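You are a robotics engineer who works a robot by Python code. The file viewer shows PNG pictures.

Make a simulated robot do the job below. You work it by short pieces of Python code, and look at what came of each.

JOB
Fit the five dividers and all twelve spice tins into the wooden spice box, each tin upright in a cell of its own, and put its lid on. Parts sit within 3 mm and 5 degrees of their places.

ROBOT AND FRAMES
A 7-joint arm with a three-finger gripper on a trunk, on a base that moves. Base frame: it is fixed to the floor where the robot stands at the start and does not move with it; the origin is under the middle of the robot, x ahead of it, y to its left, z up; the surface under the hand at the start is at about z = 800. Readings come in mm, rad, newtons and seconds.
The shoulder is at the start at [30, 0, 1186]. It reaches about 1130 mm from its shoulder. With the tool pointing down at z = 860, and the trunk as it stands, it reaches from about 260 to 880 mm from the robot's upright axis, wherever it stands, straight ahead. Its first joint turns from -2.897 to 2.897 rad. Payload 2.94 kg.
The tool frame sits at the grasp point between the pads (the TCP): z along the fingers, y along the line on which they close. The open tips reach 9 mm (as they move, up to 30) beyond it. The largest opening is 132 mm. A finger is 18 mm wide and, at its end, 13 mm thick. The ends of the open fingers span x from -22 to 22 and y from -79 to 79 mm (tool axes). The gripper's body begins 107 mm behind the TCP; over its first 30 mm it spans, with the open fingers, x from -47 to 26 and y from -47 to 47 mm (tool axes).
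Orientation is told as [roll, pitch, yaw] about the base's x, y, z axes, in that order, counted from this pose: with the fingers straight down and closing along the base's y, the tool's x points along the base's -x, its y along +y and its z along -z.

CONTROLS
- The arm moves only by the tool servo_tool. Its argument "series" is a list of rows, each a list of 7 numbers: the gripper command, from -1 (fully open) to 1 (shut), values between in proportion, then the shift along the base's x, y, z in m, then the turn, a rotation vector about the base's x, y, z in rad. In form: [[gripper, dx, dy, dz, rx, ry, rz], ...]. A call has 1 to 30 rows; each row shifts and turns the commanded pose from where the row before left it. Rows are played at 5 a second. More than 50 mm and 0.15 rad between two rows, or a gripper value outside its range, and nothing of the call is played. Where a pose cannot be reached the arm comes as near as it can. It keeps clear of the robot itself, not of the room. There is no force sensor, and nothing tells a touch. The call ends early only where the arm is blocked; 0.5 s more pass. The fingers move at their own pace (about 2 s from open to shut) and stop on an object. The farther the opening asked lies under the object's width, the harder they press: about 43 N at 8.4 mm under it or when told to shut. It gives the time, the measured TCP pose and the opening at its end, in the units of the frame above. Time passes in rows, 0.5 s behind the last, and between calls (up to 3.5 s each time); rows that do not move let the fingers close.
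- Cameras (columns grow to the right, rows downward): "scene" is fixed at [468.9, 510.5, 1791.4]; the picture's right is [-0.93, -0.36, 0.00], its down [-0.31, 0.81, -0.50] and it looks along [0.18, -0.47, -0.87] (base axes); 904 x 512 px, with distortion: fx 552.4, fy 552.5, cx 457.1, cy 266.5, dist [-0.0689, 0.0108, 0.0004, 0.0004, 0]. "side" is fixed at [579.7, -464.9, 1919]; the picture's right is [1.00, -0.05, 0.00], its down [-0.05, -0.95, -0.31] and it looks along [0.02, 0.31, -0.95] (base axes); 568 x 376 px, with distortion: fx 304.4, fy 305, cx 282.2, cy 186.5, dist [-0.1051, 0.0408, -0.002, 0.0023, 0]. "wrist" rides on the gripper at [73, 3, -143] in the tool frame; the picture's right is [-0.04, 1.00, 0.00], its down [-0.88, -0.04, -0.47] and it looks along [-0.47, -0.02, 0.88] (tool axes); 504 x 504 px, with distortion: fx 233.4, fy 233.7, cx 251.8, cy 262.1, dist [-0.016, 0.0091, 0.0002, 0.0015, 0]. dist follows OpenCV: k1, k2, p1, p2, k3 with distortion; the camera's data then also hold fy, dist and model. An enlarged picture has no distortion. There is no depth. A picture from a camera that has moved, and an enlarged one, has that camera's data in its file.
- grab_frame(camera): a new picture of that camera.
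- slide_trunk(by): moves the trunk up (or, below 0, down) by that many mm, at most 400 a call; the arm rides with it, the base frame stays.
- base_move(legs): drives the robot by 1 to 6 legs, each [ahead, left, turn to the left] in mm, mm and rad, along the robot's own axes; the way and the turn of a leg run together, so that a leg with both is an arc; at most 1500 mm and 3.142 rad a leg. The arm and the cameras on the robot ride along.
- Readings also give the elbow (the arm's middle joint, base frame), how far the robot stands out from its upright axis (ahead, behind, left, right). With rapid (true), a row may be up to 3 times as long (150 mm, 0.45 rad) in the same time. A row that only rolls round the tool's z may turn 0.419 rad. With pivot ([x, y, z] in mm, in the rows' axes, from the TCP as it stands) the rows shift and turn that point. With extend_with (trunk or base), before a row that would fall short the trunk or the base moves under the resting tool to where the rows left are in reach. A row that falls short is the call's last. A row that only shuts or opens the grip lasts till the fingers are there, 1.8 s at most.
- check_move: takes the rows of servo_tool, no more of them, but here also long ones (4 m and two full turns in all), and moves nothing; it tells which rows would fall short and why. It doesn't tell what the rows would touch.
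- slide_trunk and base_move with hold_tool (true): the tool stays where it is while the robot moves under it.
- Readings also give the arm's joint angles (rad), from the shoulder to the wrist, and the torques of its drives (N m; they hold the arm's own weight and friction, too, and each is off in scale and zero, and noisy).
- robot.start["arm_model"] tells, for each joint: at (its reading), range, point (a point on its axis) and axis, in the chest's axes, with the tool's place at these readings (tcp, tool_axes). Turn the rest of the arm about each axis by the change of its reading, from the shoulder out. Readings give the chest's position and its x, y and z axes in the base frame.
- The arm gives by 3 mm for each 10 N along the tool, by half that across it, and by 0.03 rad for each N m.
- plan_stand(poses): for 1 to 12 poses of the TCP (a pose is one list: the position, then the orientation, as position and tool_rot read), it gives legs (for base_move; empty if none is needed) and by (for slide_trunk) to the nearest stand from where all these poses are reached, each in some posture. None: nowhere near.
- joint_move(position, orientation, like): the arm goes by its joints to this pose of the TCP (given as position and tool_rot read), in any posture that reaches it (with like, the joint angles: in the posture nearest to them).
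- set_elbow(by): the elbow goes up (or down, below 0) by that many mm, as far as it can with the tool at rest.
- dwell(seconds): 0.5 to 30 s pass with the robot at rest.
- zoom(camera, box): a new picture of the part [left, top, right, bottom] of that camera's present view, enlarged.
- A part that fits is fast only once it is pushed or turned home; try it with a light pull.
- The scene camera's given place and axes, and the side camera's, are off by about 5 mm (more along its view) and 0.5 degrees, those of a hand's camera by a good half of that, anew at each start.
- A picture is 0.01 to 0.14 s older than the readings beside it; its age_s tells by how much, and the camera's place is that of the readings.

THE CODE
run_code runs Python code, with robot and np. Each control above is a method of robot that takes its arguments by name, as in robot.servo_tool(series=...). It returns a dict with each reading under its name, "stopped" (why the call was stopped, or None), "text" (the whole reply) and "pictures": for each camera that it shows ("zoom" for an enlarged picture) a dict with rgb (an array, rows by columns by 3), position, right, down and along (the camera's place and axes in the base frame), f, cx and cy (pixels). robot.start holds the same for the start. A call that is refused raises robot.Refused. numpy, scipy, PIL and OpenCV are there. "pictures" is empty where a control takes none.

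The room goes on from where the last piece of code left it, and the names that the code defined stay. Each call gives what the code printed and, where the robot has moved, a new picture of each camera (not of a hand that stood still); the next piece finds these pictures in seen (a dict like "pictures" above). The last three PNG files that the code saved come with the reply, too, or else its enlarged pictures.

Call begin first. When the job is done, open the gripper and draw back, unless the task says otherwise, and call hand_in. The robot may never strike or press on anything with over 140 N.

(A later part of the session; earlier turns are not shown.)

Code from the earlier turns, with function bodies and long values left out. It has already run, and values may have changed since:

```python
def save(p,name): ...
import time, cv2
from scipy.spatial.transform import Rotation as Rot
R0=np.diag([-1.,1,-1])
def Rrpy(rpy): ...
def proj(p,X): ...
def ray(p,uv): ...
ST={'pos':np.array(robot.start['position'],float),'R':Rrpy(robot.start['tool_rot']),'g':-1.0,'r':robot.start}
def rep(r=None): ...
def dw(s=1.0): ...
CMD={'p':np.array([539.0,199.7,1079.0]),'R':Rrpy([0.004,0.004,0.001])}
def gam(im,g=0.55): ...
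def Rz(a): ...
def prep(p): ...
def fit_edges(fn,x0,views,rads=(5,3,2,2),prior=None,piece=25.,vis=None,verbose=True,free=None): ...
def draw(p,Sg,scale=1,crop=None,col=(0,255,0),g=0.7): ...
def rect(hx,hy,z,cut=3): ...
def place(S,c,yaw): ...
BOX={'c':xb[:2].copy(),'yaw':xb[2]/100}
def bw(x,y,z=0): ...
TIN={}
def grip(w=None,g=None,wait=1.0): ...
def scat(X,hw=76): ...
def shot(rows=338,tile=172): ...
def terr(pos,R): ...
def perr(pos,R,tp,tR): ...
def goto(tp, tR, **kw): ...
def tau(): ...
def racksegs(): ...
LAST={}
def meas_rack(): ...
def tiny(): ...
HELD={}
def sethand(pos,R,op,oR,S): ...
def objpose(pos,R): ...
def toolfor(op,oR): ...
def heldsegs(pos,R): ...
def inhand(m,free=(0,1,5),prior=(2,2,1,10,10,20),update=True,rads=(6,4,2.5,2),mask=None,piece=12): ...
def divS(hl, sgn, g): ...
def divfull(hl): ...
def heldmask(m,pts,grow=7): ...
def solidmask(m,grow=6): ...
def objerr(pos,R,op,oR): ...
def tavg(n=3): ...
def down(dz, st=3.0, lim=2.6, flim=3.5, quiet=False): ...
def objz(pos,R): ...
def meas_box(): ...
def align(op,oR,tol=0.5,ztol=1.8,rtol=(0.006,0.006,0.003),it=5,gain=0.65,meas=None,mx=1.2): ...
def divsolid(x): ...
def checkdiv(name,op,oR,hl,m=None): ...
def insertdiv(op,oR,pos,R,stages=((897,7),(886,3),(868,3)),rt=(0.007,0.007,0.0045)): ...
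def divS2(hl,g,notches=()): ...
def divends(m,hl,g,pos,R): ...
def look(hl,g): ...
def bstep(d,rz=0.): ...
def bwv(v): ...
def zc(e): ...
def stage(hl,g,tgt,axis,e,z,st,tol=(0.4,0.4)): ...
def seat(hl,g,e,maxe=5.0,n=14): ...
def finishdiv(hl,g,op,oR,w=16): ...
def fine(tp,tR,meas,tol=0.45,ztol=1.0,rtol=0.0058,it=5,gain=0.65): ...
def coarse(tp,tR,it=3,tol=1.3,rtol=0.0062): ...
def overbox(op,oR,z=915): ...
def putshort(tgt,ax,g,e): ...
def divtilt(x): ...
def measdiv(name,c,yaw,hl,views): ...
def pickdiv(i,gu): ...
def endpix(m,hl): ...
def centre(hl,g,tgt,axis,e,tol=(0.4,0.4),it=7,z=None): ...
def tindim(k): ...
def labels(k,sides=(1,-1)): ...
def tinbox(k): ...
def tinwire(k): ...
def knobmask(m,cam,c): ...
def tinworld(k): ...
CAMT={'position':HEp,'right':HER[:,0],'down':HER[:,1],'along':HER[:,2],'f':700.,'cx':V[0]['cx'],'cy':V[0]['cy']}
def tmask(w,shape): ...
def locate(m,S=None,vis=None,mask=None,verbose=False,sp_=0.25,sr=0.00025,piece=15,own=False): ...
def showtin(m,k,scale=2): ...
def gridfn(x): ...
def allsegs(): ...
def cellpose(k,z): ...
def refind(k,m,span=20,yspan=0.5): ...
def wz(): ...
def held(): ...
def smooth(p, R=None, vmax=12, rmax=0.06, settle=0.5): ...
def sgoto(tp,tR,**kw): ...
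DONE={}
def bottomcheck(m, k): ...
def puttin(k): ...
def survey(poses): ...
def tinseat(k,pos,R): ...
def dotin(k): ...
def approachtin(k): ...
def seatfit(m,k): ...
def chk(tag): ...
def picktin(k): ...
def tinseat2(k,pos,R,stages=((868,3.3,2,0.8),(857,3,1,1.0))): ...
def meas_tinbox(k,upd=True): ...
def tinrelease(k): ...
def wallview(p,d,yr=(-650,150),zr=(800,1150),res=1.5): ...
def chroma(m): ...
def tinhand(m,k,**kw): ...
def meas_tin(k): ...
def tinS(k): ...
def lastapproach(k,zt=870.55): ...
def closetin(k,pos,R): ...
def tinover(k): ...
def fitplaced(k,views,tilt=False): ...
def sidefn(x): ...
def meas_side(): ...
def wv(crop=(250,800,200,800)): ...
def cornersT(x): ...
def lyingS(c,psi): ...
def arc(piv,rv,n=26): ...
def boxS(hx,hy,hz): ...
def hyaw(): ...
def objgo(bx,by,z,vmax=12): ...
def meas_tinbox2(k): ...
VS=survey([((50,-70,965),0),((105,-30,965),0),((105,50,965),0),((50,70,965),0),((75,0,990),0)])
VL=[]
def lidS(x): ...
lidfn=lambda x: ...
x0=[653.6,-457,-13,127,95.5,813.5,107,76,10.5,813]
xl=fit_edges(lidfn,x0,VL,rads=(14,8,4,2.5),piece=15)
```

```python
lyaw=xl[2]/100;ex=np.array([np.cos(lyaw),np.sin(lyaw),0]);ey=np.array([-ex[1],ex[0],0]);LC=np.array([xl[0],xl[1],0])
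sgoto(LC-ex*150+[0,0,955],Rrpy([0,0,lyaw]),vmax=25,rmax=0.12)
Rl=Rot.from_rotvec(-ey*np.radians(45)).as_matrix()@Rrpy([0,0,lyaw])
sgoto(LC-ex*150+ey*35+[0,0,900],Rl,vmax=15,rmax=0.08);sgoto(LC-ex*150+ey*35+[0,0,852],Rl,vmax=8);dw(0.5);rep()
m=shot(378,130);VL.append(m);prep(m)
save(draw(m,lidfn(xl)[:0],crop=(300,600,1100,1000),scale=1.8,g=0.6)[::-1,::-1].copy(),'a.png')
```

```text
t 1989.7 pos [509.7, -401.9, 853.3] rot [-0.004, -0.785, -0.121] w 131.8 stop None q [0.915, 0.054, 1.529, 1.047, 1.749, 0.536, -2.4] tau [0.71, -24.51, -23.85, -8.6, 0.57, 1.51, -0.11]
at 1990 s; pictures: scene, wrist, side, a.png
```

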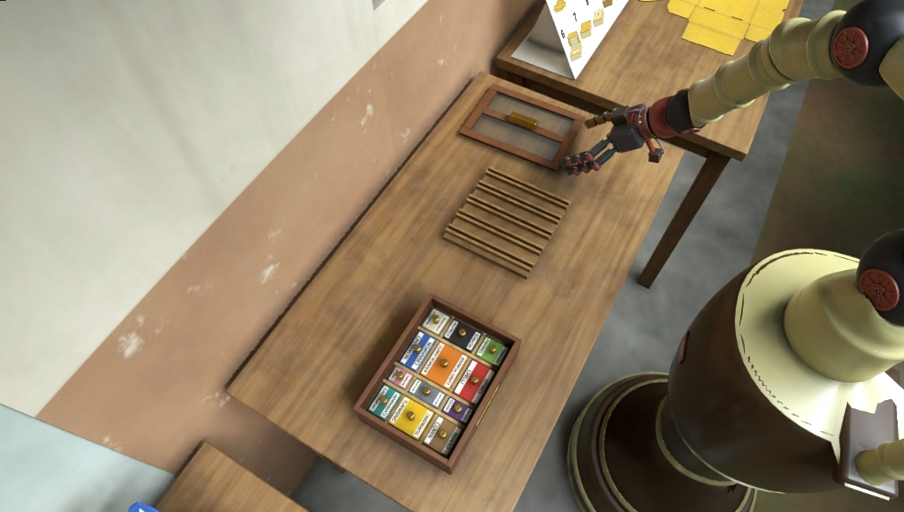

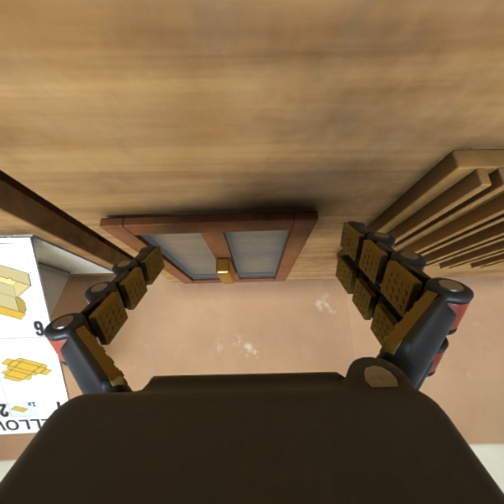

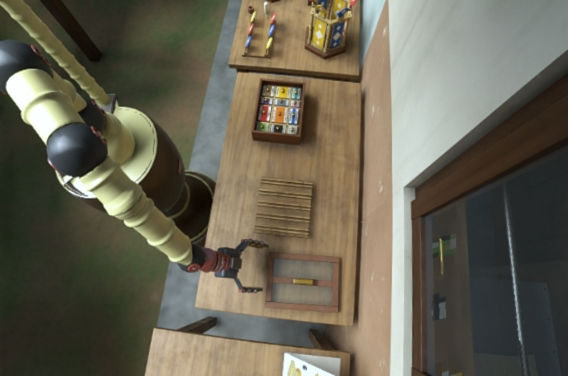

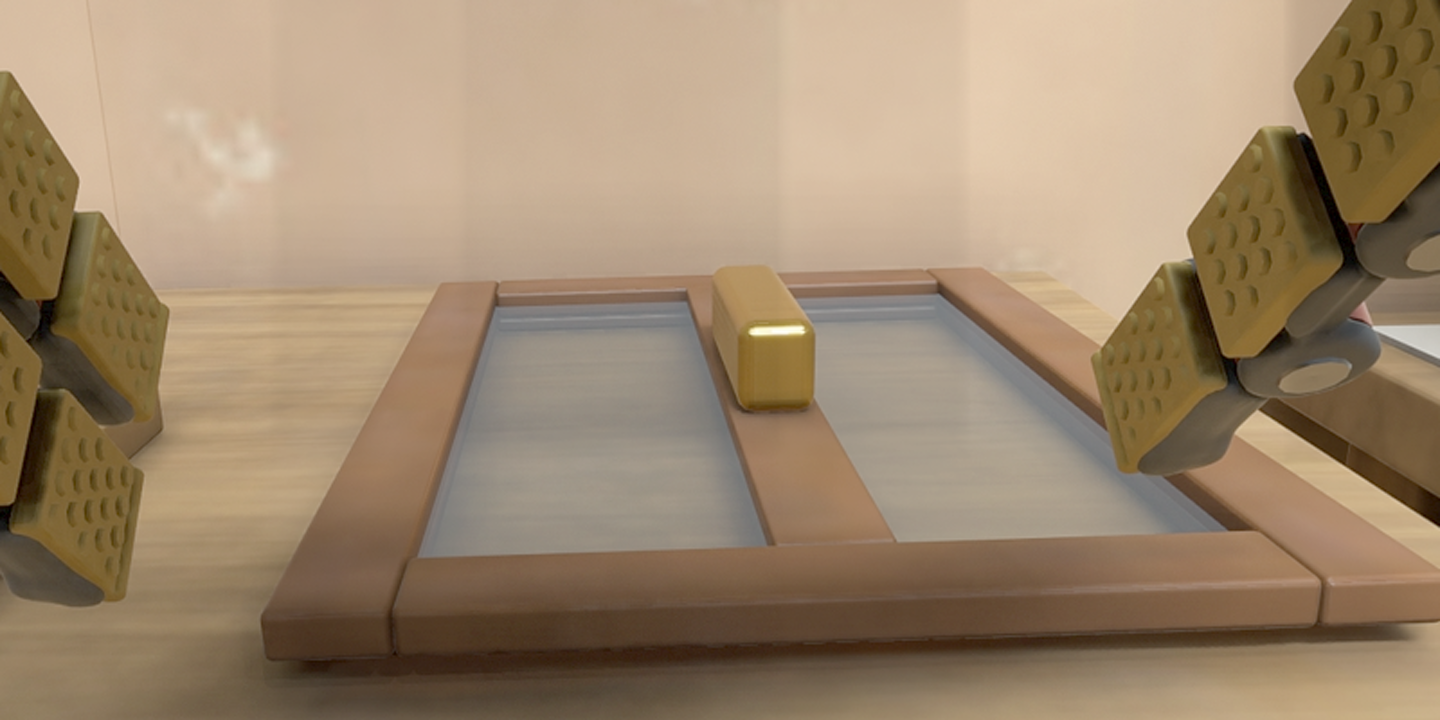

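```python
def uvf(X,Y): return (1099.5-X/1.8,999.5-Y/1.8)
def onplane(m,uv,p0,n):
    v=ray(m,np.atleast_2d(uv))[0];o=np.array(m['position']);return o+v*((p0-o)@n/(v@n))
def L(P): return np.array([(P-LC)@ex,(P-LC)@ey,P[2]])
for nm,(X,Y),d in (('frame top',(800,598),-127),('frame bottom',(800,640),-127),('frame top L',(262,618),-127),('frame bot L',(268,660),-127),('plug bottom',(800,657),-117.5),('plug L',(303,671),-117.5)):
    print(nm,L(onplane(m,uvf(X,Y),LC+ex*d,ex)))
def hS(x):
    hl,hw,z,cx,cy=x
    return np.array(rect(hl,hw,z,4),float)+[cx,cy,0]
hfn=lambda x:place(hS(x),xl[:2],lyaw)
for d in(-32,-34,-36):
    print(d,[L(onplane(m,uvf(X,Y),LC+ex*d,ex)) for X,Y in((737,370),(815,370),(776,322),(776,411))])
ims=[]
for v in VL[:4]:
    u,w=proj(v,LC+[0,0,825])[0].astype(int);ims.append(draw(v,hfn([33,8,832,0,0]),crop=(u-120,w-120,u+120,w+120),scale=1.6))
z=robot.zoom(camera='wrist',box=[255,180,339,264])['pictures']['zoom']
save(np.vstack([np.hstack(ims),cv2.resize(gam(z['rgb'],0.45)[::-1,::-1][200:400],(1536,610))]),'a.png')
```

```text
frame top [-127.      9.27  812.31]
frame bottom [-127.      9.14  804.85]
frame top L [-127.     94.84  811.9 ]
frame bot L [-127.     94.67  804.46]
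plug bottom [-117.5     7.47  796.5 ]
plug L [-117.5    91.84  797.02]
-32 [array([-32.  ,   8.59, 822.99]), array([-32.  ,  -9.38, 822.44]), array([-32.  ,  -0.26, 834.06]), array([-32.  ,  -0.5 , 812.82])]
-34 [array([-34.  ,   8.82, 823.57]), array([-34.  ,  -9.02, 823.02]), array([-34.  ,   0.03, 834.56]), array([-34.  ,  -0.21, 813.47])]
-36 [array([-36.  ,   9.04, 824.15]), array([-36.  ,  -8.66, 823.6 ]), array([-36.  ,   0.33, 835.06]), array([-36.  ,   0.09, 814.12])]
at 1990 s; pictures: a.png
```

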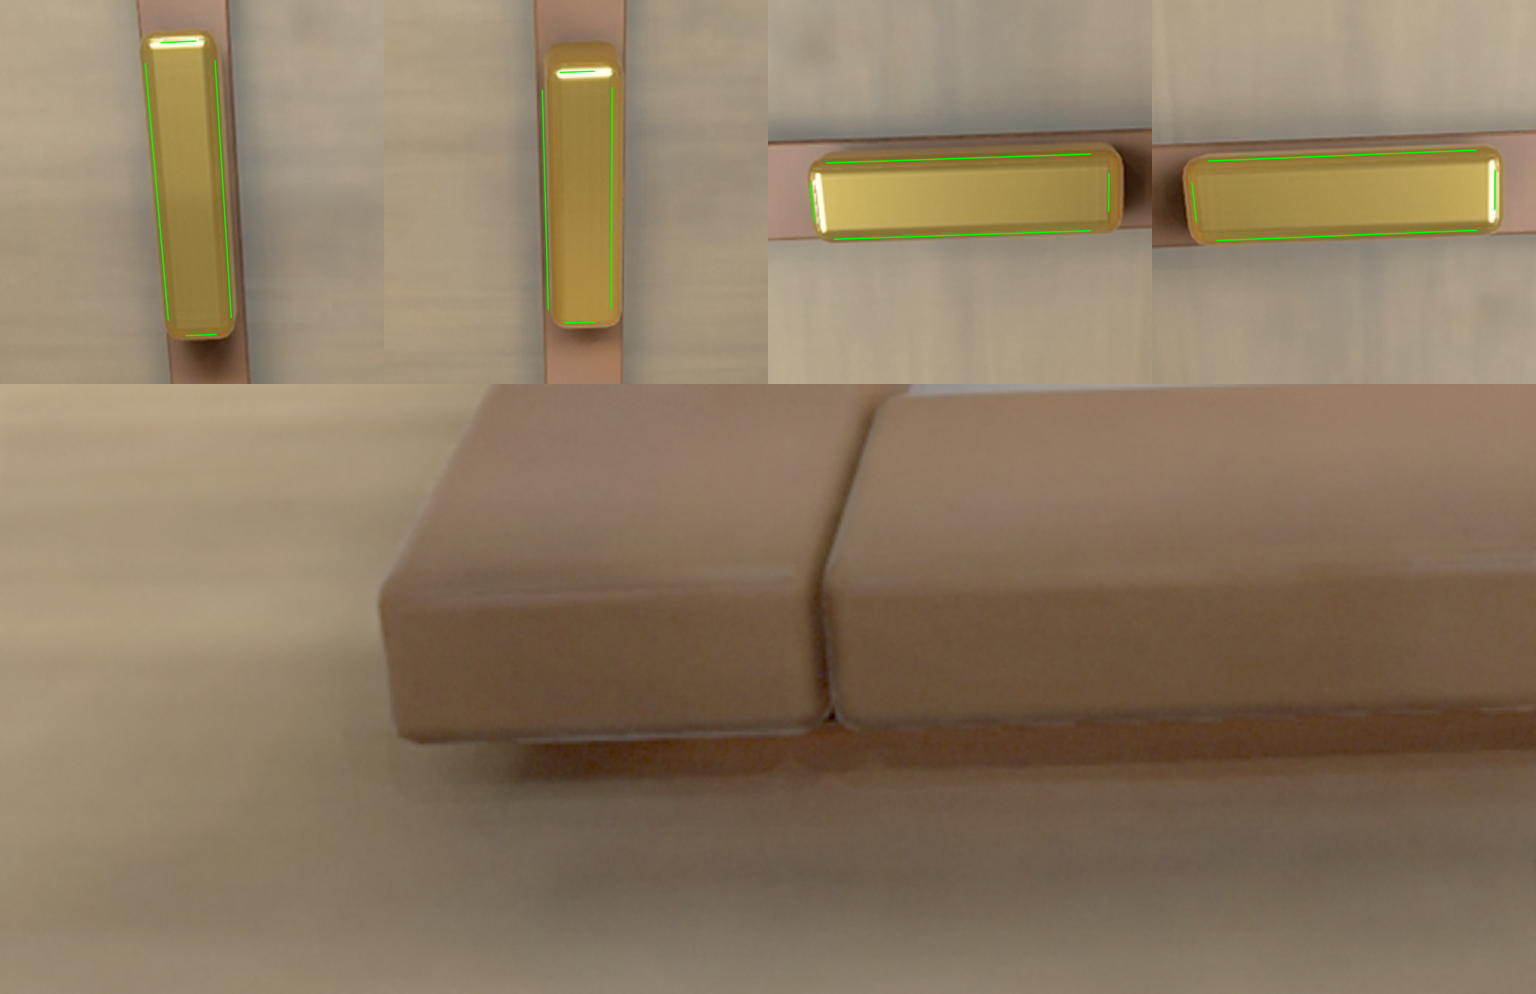

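```python
sgoto(LC-ex*150+ey*35+[0,0,900],Rl,vmax=8);sgoto(LC-ex*130+[0,0,940],Rrpy([0,0,lyaw]),vmax=15,rmax=0.08);rep()
grip(40)
tR=Rrpy([0,0,lyaw]);sgoto(LC+[0,0,895],tR,vmax=14);print(coarse(LC+[0,0,885],tR));rep()
def lidsegs():
    hx,hy,wx,wy,bb=126.9,95.8,106.7,75.4,10.6;z=-0.6
    S=rect(hx,hy,z,4)+[((s*wx,t*(bb+4),z),(s*wx,t*(wy-4),z)) for s in(1,-1) for t in(1,-1)]+[((-wx+4,t*wy,z),(wx-4,t*wy,z)) for t in(1,-1)]+[((s*45,t*bb,-0.3),(s*(wx-4),t*bb,-0.3)) for s in(1,-1) for t in(1,-1)]
    return np.array(S,float)
LZ=813.2
def meas_lid():
    m=shot();LAST['m']=m;return locate(m,lidsegs()@Rz(lyaw).T+LC+[0,0,LZ],sp_=0.5,sr=0.0006,piece=12)
pos,R=meas_lid();print(pos,LAST['m']['loc'])
save(draw(LAST['m'],lidsegs()@Rz(lyaw).T+LC+[0,0,LZ]),'a.png')
```

```text
t 1995.6 pos [524.8, -438.8, 939.4] rot [0.0, -0.006, -0.117] w 131.8 stop None q [0.73, 0.614, 0.367, 1.393, 0.005, 0.759, -0.616] tau [-0.32, -34.12, -24.4, -10.12, 0.05, 0.06, -0.17]
(array([-0.28,  0.78, -0.8 ]), array([ 0.,  0., -0.]))
t 2003.4 pos [654.1, -457.3, 885.8] rot [-0.004, -0.002, -0.126] w 40.6 stop None q [0.634, 0.974, 0.237, 0.993, 0.0, 0.929, -0.508] tau [0.37, -41.85, -26.36, -11.75, -0.07, 0.06, -0.14]
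[ 654.04 -457.01  887.42] (array([-0.06,  0.29,  1.62, -6.51, -0.22,  0.81]), 102, 0.2418491651037138)
at 2003 s; pictures: scene, wrist, side, a.png
```

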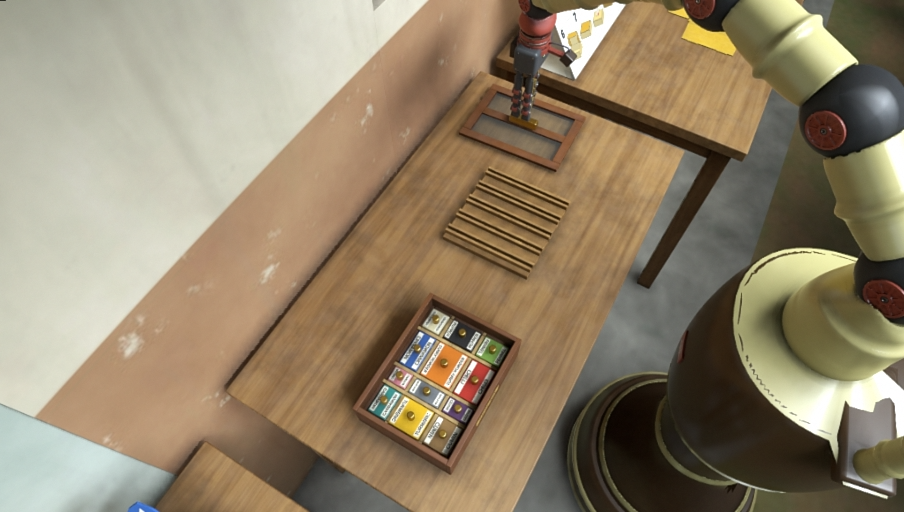

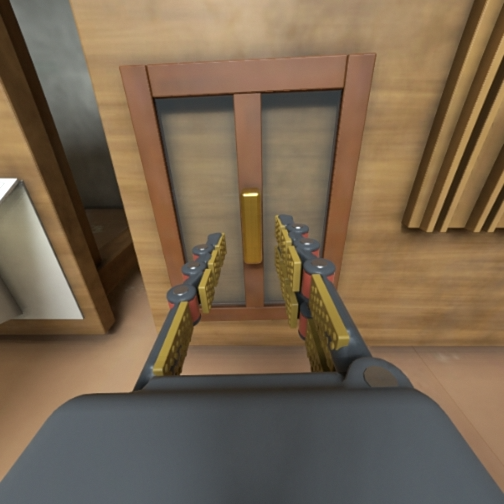

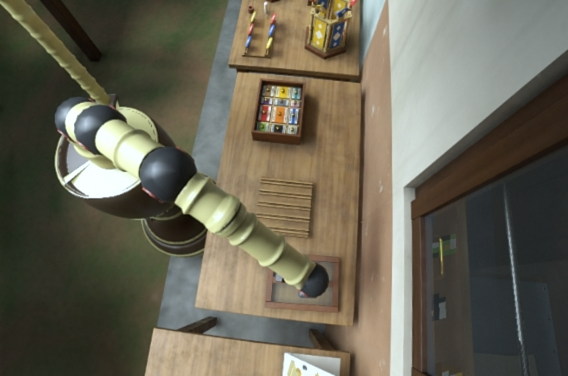

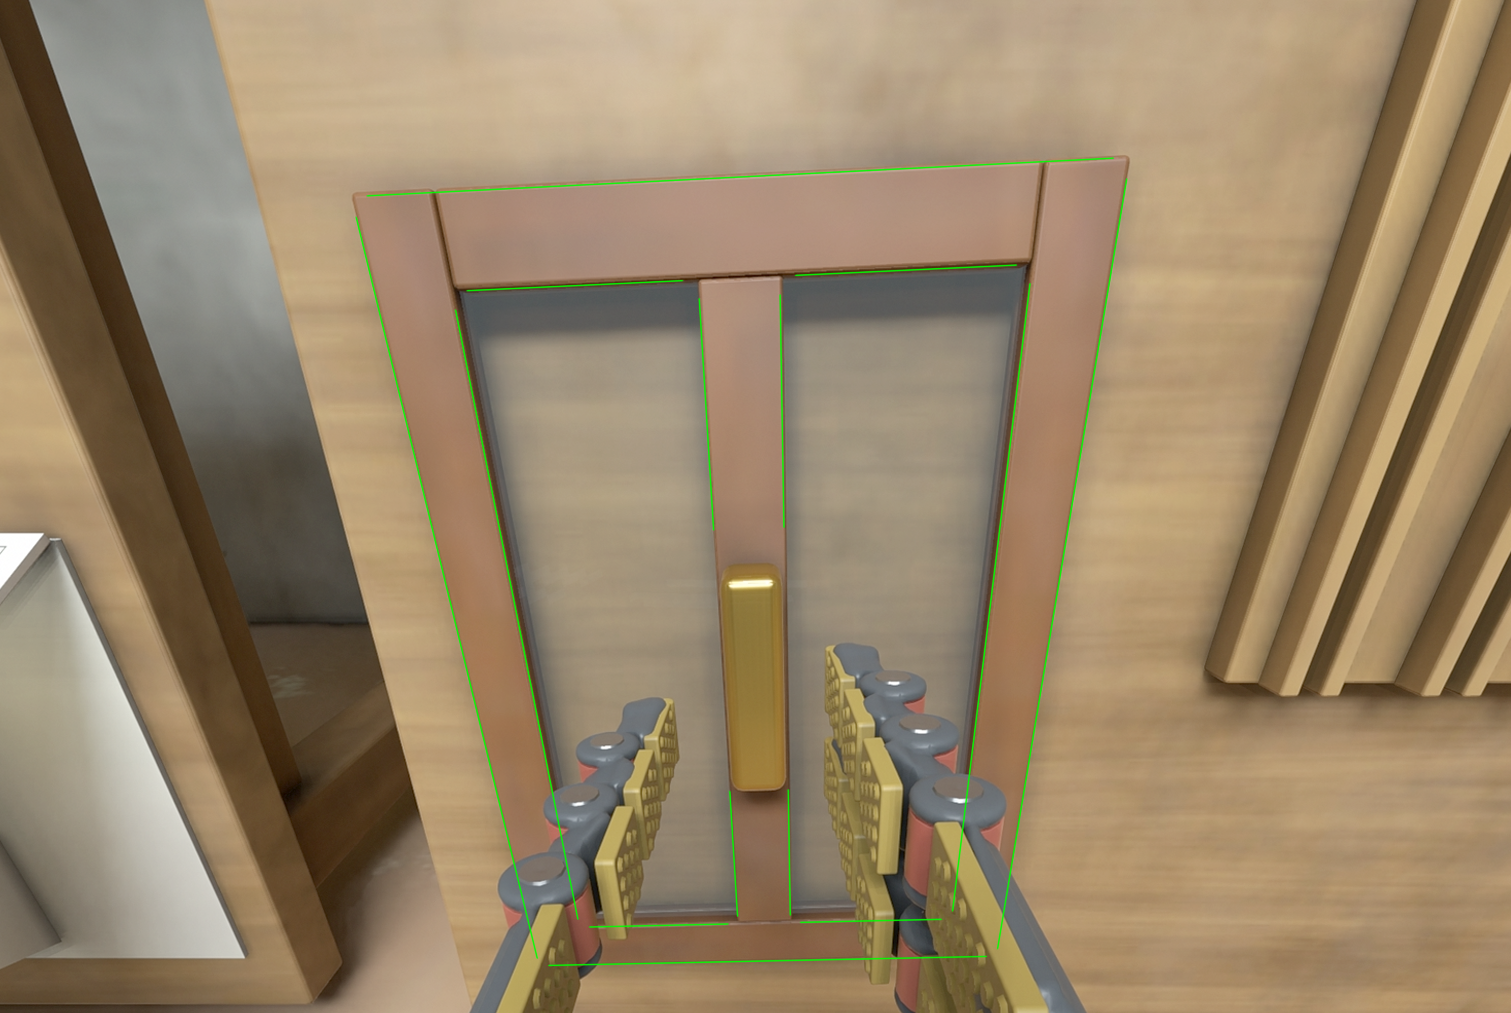

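```python
assert down(ST['pos'][2]-852,st=9,lim=3.2)
pos,R=fine(LC+[0,0,851],tR,meas_lid,tol=0.7,ztol=1.5,rtol=0.009,it=4);print(ST['pos'],LAST['m']['loc'])
assert down(pos[2]-846.2,st=2,lim=2.4)
pos,R=meas_lid();print(pos,ST['pos'],LAST['m']['loc'],perr(pos,R,LC+[0,0,846],tR))
save(draw(LAST['m'],lidsegs()@Rz(lyaw).T+LC+[0,0,LZ],scale=0.8),'a.png')
```

```text
down 878.4(1.1,-0.2) 869.7(0.8,-0.1) 862.6(2.2,-0.0) 855.0(3.0,-0.0)
   err [-1.37  0.42 -3.95] [ 8.1  1.5 -2.1]
   err [-0.05  0.47 -1.63] [ 7.7  1.5 -1.8]
   err [ 0.83 -0.02 -0.08] [ 7.1  1.6 -1.7]
   err [-0.06  0.38  0.77] [ 8.3 -0.3 -1.7]
[ 654.1 -458.3  850.7] (array([-0.22,  1.4 , -0.47, -4.12,  1.77,  0.85]), 96, 0.3174814048036303)
   down 849.7(0.3,0.3) 847.2(-0.8,0.2) 845.8(-0.9,0.4)
[ 654.61 -455.91  846.7 ] [ 654.7 -455.8  845.8] (array([-0.09, -0.11,  0.9 , -2.8 ,  1.77,  0.78]), 96, 0.3590950569672083) (array([-0.78, -0.62, -0.7 ]), array([ 0.01, -0.  , -0.  ]))
at 2015 s; pictures: scene, wrist, side, a.png
```

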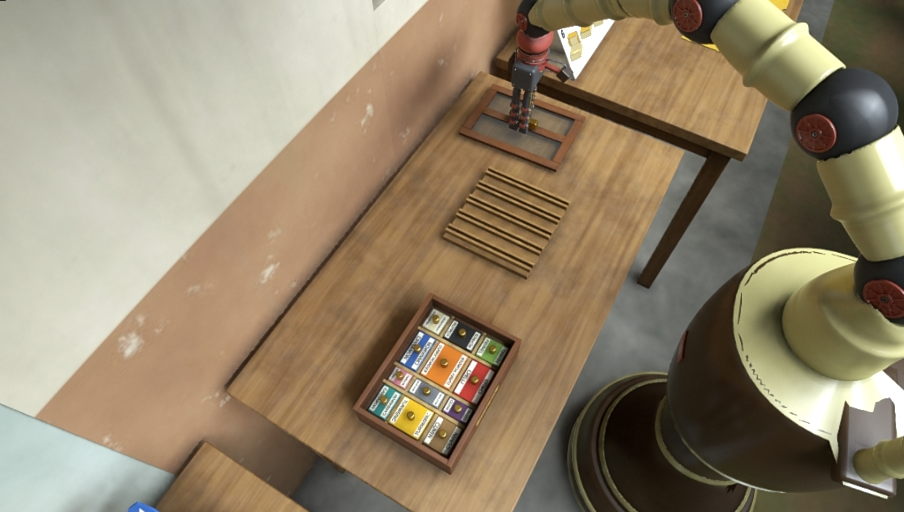

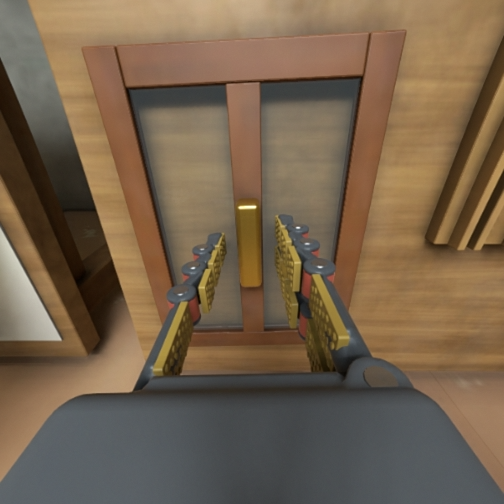

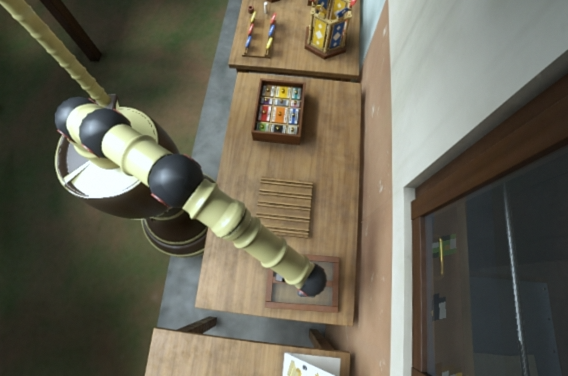

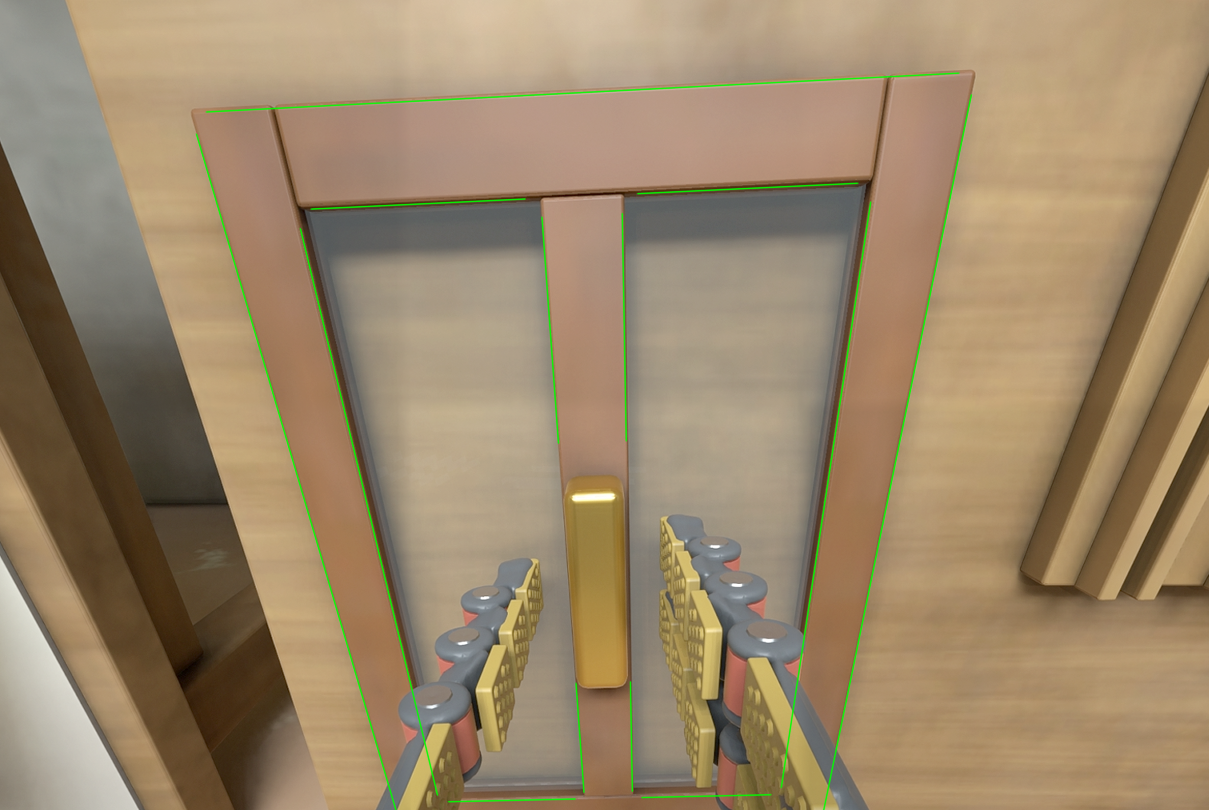

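```python
def lidsegs2():
    hx,hy,wx,wy,bb=126.9,95.8,106.7,75.4,10.6;z=-0.6
    S=rect(hx-0.15,hy-0.15,z,4)+[((s*45,t*bb,-0.3),(s*(wx-4),t*bb,-0.3)) for s in(1,-1) for t in(1,-1)]
    return np.array(S,float)
sethand(pos,R,LC+[0,0,LZ],Rz(lyaw),lidsegs2())
def lidhand(m,prior=(2,2,2,8,8,15)):
    x,n,md=inhand(m,free=range(6),prior=prior,mask=m['mask'],piece=10,rads=(8,5,3,2))
    return np.round(x,2),n,md,HELD['p'].copy(),np.round(Rot.from_matrix(R0@HELD['R']).as_rotvec()*1000,1)
m=shot(378,130);print('before',lidhand(m))
t0=tavg(3)
print(grip(24),grip(8));rep()
m=shot(378,130);print('closed',lidhand(m))
smooth(CMD['p']+[0,0,12],vmax=1.5);rep();print('dtau',tavg(3)-t0)
m=shot(378,130);LAST['m']=m;print('lifted',lidhand(m))
save(draw(m,heldsegs(ST['pos'],ST['R']),scale=0.8),'a.png')
```

```text
before (array([ -0.42,   0.57,  -0.08, -11.88,   3.1 ,  -1.34]), 85, 0.25, array([ 1.14,  0.1 , 33.58]), array([-4.9,  3.7, -2.9]))
24.0 18.2
t 2021.5 pos [654.5, -457.6, 847.8] rot [0.0, 0.0, -0.126] w 18.2 stop None q [0.632, 1.033, 0.248, 0.962, 0.0, 0.895, -0.506] tau [-0.08, -42.51, -26.75, -11.72, 0.27, -0.89, -0.35]
closed (array([ 0.51, -0.18, -0.42, 10.48, -5.63,  1.89]), 78, 0.09, array([ 0.63, -0.09, 34.  ]), array([ 5.6, -1.9, -1. ]))
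t 2024.4 pos [655.6, -455.6, 858.2] rot [-0.002, -0.001, -0.126] w 18.2 stop None q [0.632, 1.009, 0.248, 0.976, 0.0, 0.902, -0.506] tau [1.35, -46.18, -29.53, -13.72, -0.12, 0.2, -0.19]
dtau [ 0.1  -3.78 -3.3  -2.19 -0.07 -0.02  0.01]
lifted (array([-0.01,  0.  , -0.01, -0.02,  0.5 ,  0.12]), 78, 0.09, array([ 0.64, -0.08, 34.01]), array([ 5.6, -1.4, -0.9]))
at 2025 s; pictures: scene, wrist, side, a.png
```

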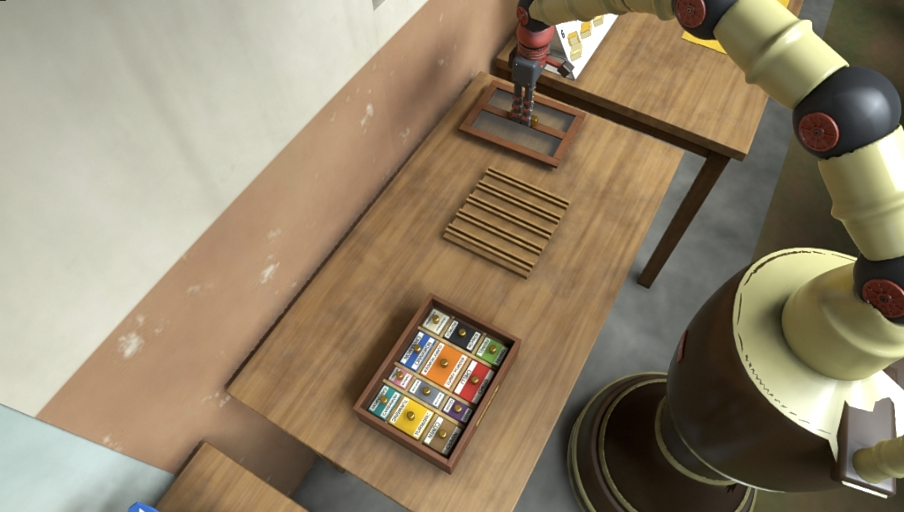

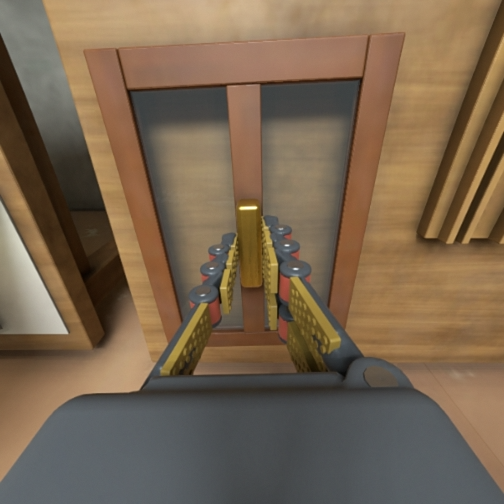

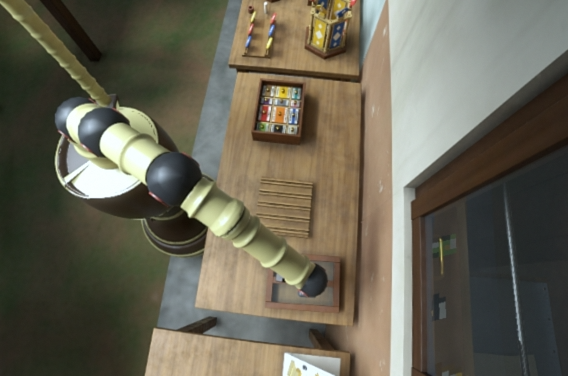

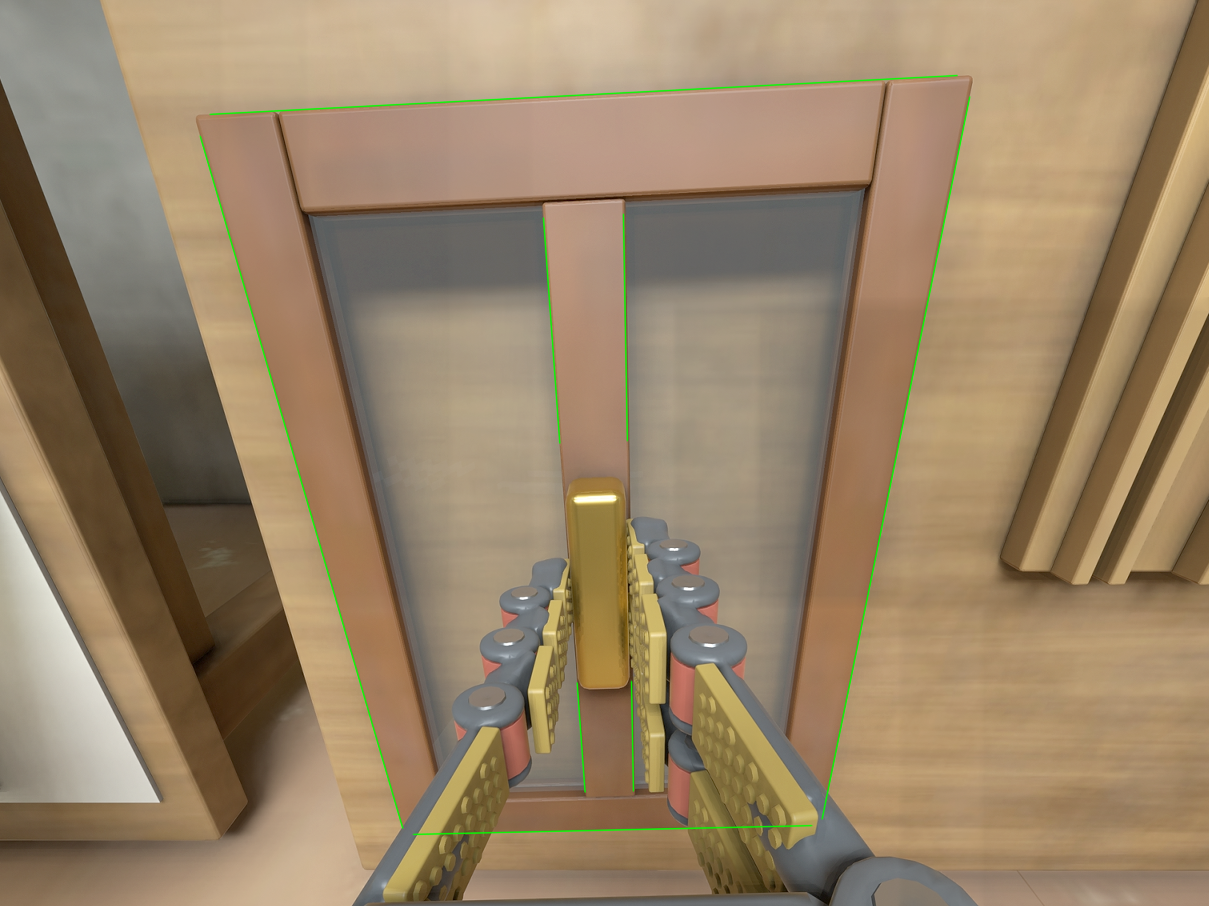

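```python
LAST['hold']=True
def lidgo(op,yaw,**kw):
    tp,tR=toolfor(op,Rz(yaw));sgoto(tp,tR,**kw);assert ST['r']['width']>16
def lidchk(tag):
    m=shot(378,130);LAST['m']=m;d=lidhand(m);print(tag,d,ST['r']['width'])
    assert HELD['p'][2]<37 and np.abs(d[4][:2]).max()<30
LY_=BOX['yaw']+np.pi/2
lidgo(LC+[0,0,852],lyaw,vmax=5);lidchk('up')
lidgo([590,-200,852],lyaw,vmax=12);lidchk('rack')
lidgo([590,-200,852],LY_,rmax=0.05);lidchk('turned')
lidgo([590,-120,915],LY_,vmax=8);lidchk('high')
lidgo(bw(0,0,915),LY_,vmax=12);lidchk('over');rep()
m=LAST['m']
LAB=np.concatenate([labels(kk)@(Rz(x[2]/100)@Rot.from_rotvec([x[4]/100,x[5]/100,0]).as_matrix()).T+[x[0],x[1],x[3]] for kk,x in DONE.items() if kk in TIN and kk!='fenugreek'])
save(draw(m,np.concatenate([heldsegs(ST['pos'],ST['R']),LAB])),'a.png')
```

```text
up (array([ 0.  ,  0.04,  0.02, -0.76, -0.47,  0.01]), 78, 0.11, array([ 0.63, -0.04, 33.99]), array([ 4.8, -1.9, -0.9])) 18.2
rack (array([ 0.01, -0.08, -0.01,  1.57,  0.37,  0.08]), 78, 0.14, array([ 0.63, -0.12, 34.  ]), array([ 6.4, -1.5, -0.8])) 18.2
turned (array([ 0.02,  0.07,  0.07, -1.91, -0.18, -0.2 ]), 78, 0.11, array([ 0.61, -0.05, 33.93]), array([ 4.5, -1.7, -1. ])) 18.2
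high (array([-0.  ,  0.06, -0.09, -0.1 ,  0.21,  0.23]), 78, 0.14, array([ 0.61,  0.  , 34.02]), array([ 4.4, -1.5, -0.8])) 18.2
over (array([-0.2 ,  0.04, -0.33,  2.97, -3.16, -1.  ]), 77, 0.1, array([ 0.82,  0.04, 34.35]), array([ 7.3, -4.7, -1.8])) 18.2
t 2056.7 pos [607.2, 216.3, 949.8] rot [0.002, -0.001, 1.408] w 18.2 stop None q [-0.36, 0.475, 0.454, 1.497, 0.0, 0.71, -1.049] tau [0.74, -35.49, -26.31, -10.72, -0.14, 0.11, -0.08]
at 2057 s; pictures: scene, wrist, side, a.png
```

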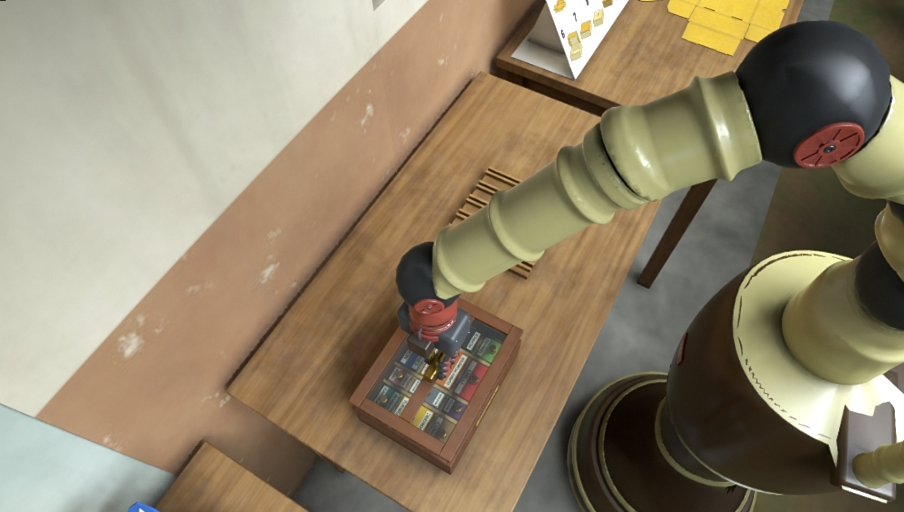

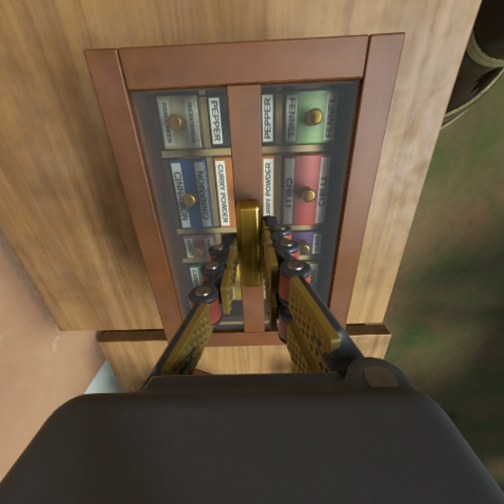

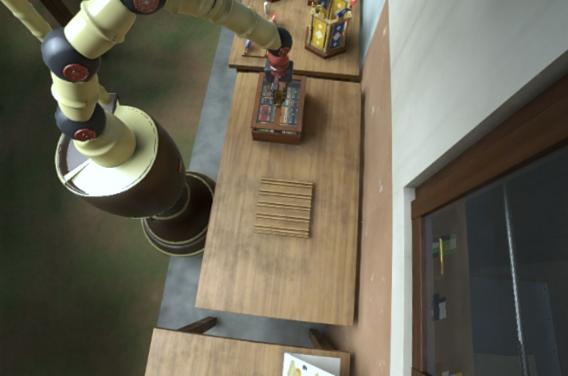

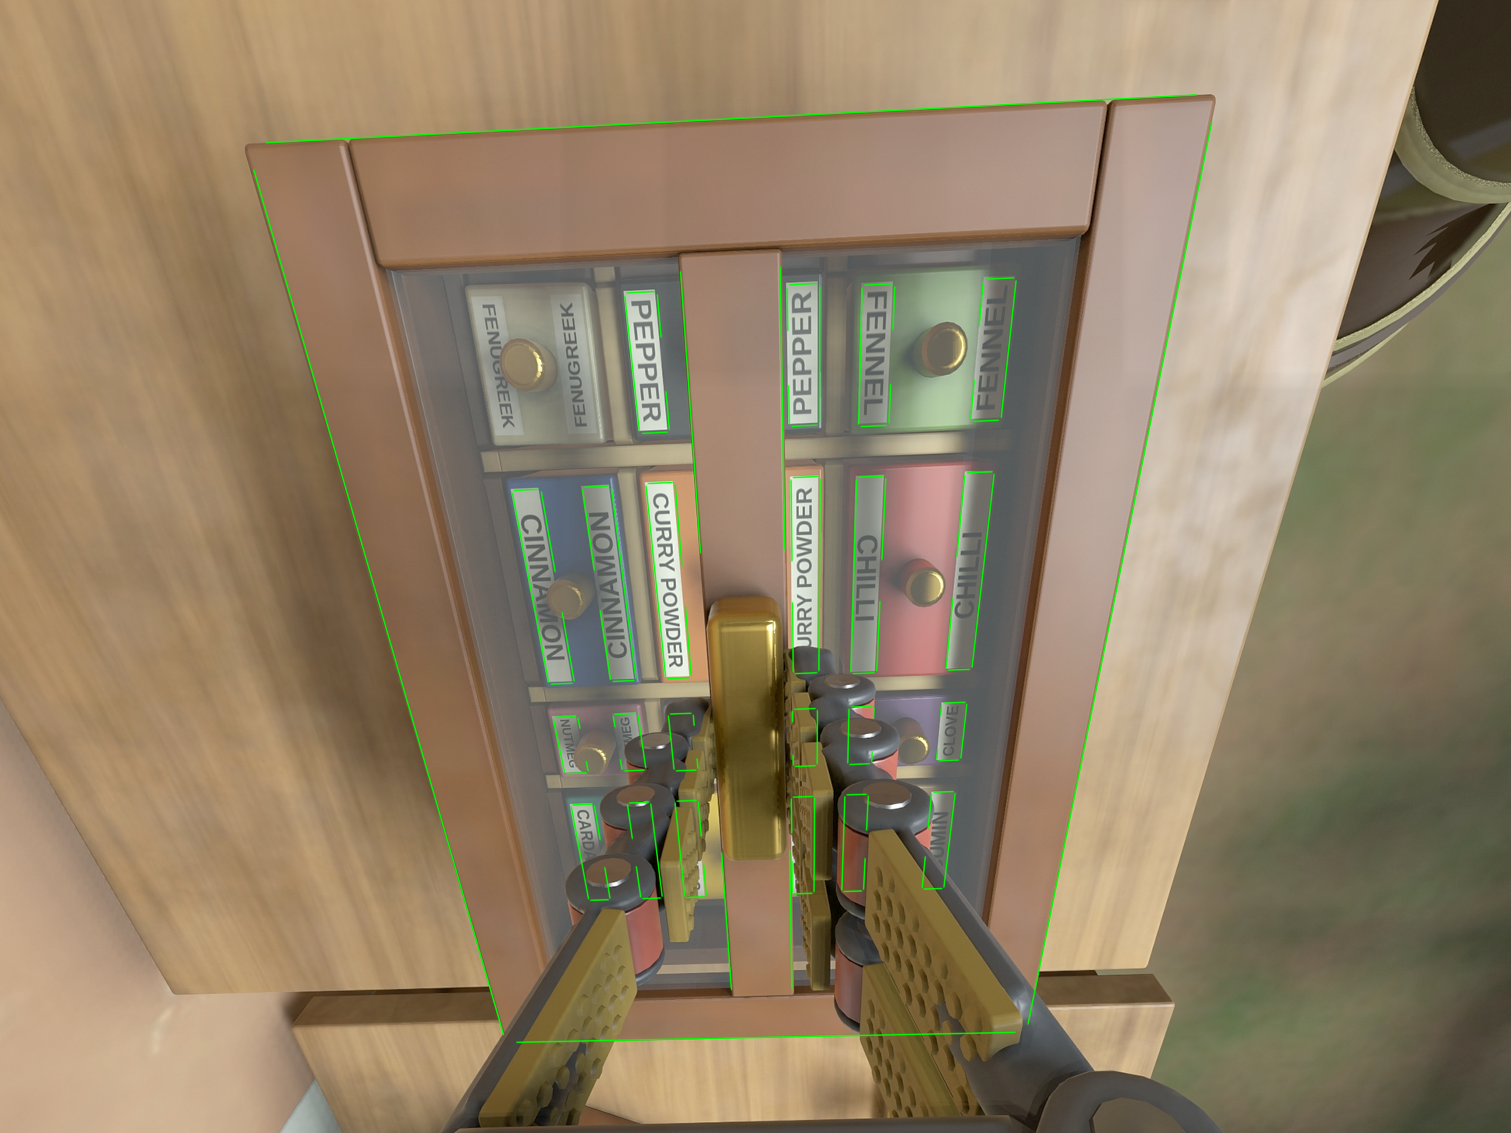

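```python
HELD['p']=np.array([0.62,-0.05,34.0]);HELD['R']=R0.T@Rot.from_rotvec(np.array([5,-1.6,-0.9])/1000).as_matrix()
KEEP=(HELD['p'].copy(),HELD['R'].copy())
def winmask(m):
    M=np.zeros(m['valid'].shape,np.uint8)
    def poly(pts,v): cv2.fillConvexPoly(M,cv2.convexHull(proj(CAMT,np.array(pts,float)@HELD['R'].T+HELD['p']).astype(np.int32)),v)
    for t in(1,-1): poly([(x,t*y,-5) for x in(-103,103) for y in(12.2,72)],1)
    poly([(x,y,z) for x in(-35,35) for y in(-10,10) for z in(0,21)],0)
    for kk in TIN: x=DONE[kk];M=M*knobmask(m,m,np.array([x[0],x[1],x[3]]))
    return M
def meas_lidbox():
    held();m=shot(378,130);LAST['m']=m
    ih=lidhand(m);HELD['p'],HELD['R']=KEEP[0].copy(),KEEP[1].copy()
    pos,R=locate(m,LAB,None,mask=winmask(m),piece=8)
    LAST['info']='ih %s | loc %s %d %.2f'%(np.round(ih[0],1),np.round(m['loc'][0],1),m['loc'][1],m['loc'][2])
    return pos,R
oR=Rz(LY_)
pos,R,d=align(bw(0,0,914),oR,tol=1.0,ztol=3,rtol=(0.006,0.006,0.005),meas=meas_lidbox,mx=2.5,gain=0.75,it=3)
assert down(objz(pos,R)-894,st=7,lim=3.3)
pos,R,d=align(bw(0,0,893.5),oR,tol=0.4,ztol=1.3,rtol=(0.006,0.006,0.004),meas=meas_lidbox,it=7)
save(np.hstack([gam(scat(bw(-96,127,880))['rgb'],0.7),gam(scat(bw(-96,-127,880))['rgb'],0.7)]),'a.png')
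```

```text
z914 err [-1.43  0.84 -1.67] [-2.6 -6.9 -1.1] ih [-0.2  0.1 -0.4  2.3 -3.  -0.9] | loc [-0.4  0.6 -0.1 -0.  -0.1  0.1] 124 0.40
   z914 err [ 0.28  0.38 -1.41] [ -2.6   1.  -10.5] ih [-0.2  0.1 -0.4  2.3 -3.  -0.9] | loc [-0.8  0.8  0.4  0.  -0.  -0.5] 125 0.40
   z914 err [-0.35 -0.57 -1.17] [-3.6  1.  -1.9] ih [-0.2  0.5 -0.5 -4.  -1.3  0.7] | loc [-0.4 -0.5 -0.5 -0.  -0.  -0.2] 126 0.44
   down 943.8(-0.6,-0.2) 938.9(-0.2,0.2) 932.2(-1.6,0.1) 928.6(0.1,-0.2)
   z894 err [-0.01  0.29 -1.29] [-3.6  1.  -1.9] ih [ 0.   0.1  0.  -1.6  0.3  0.2] | loc [-1.3  0.   0.2 -0.  -0.  -0.2] 113 0.56
at 2064 s; pictures: scene, wrist, side, a.png
```

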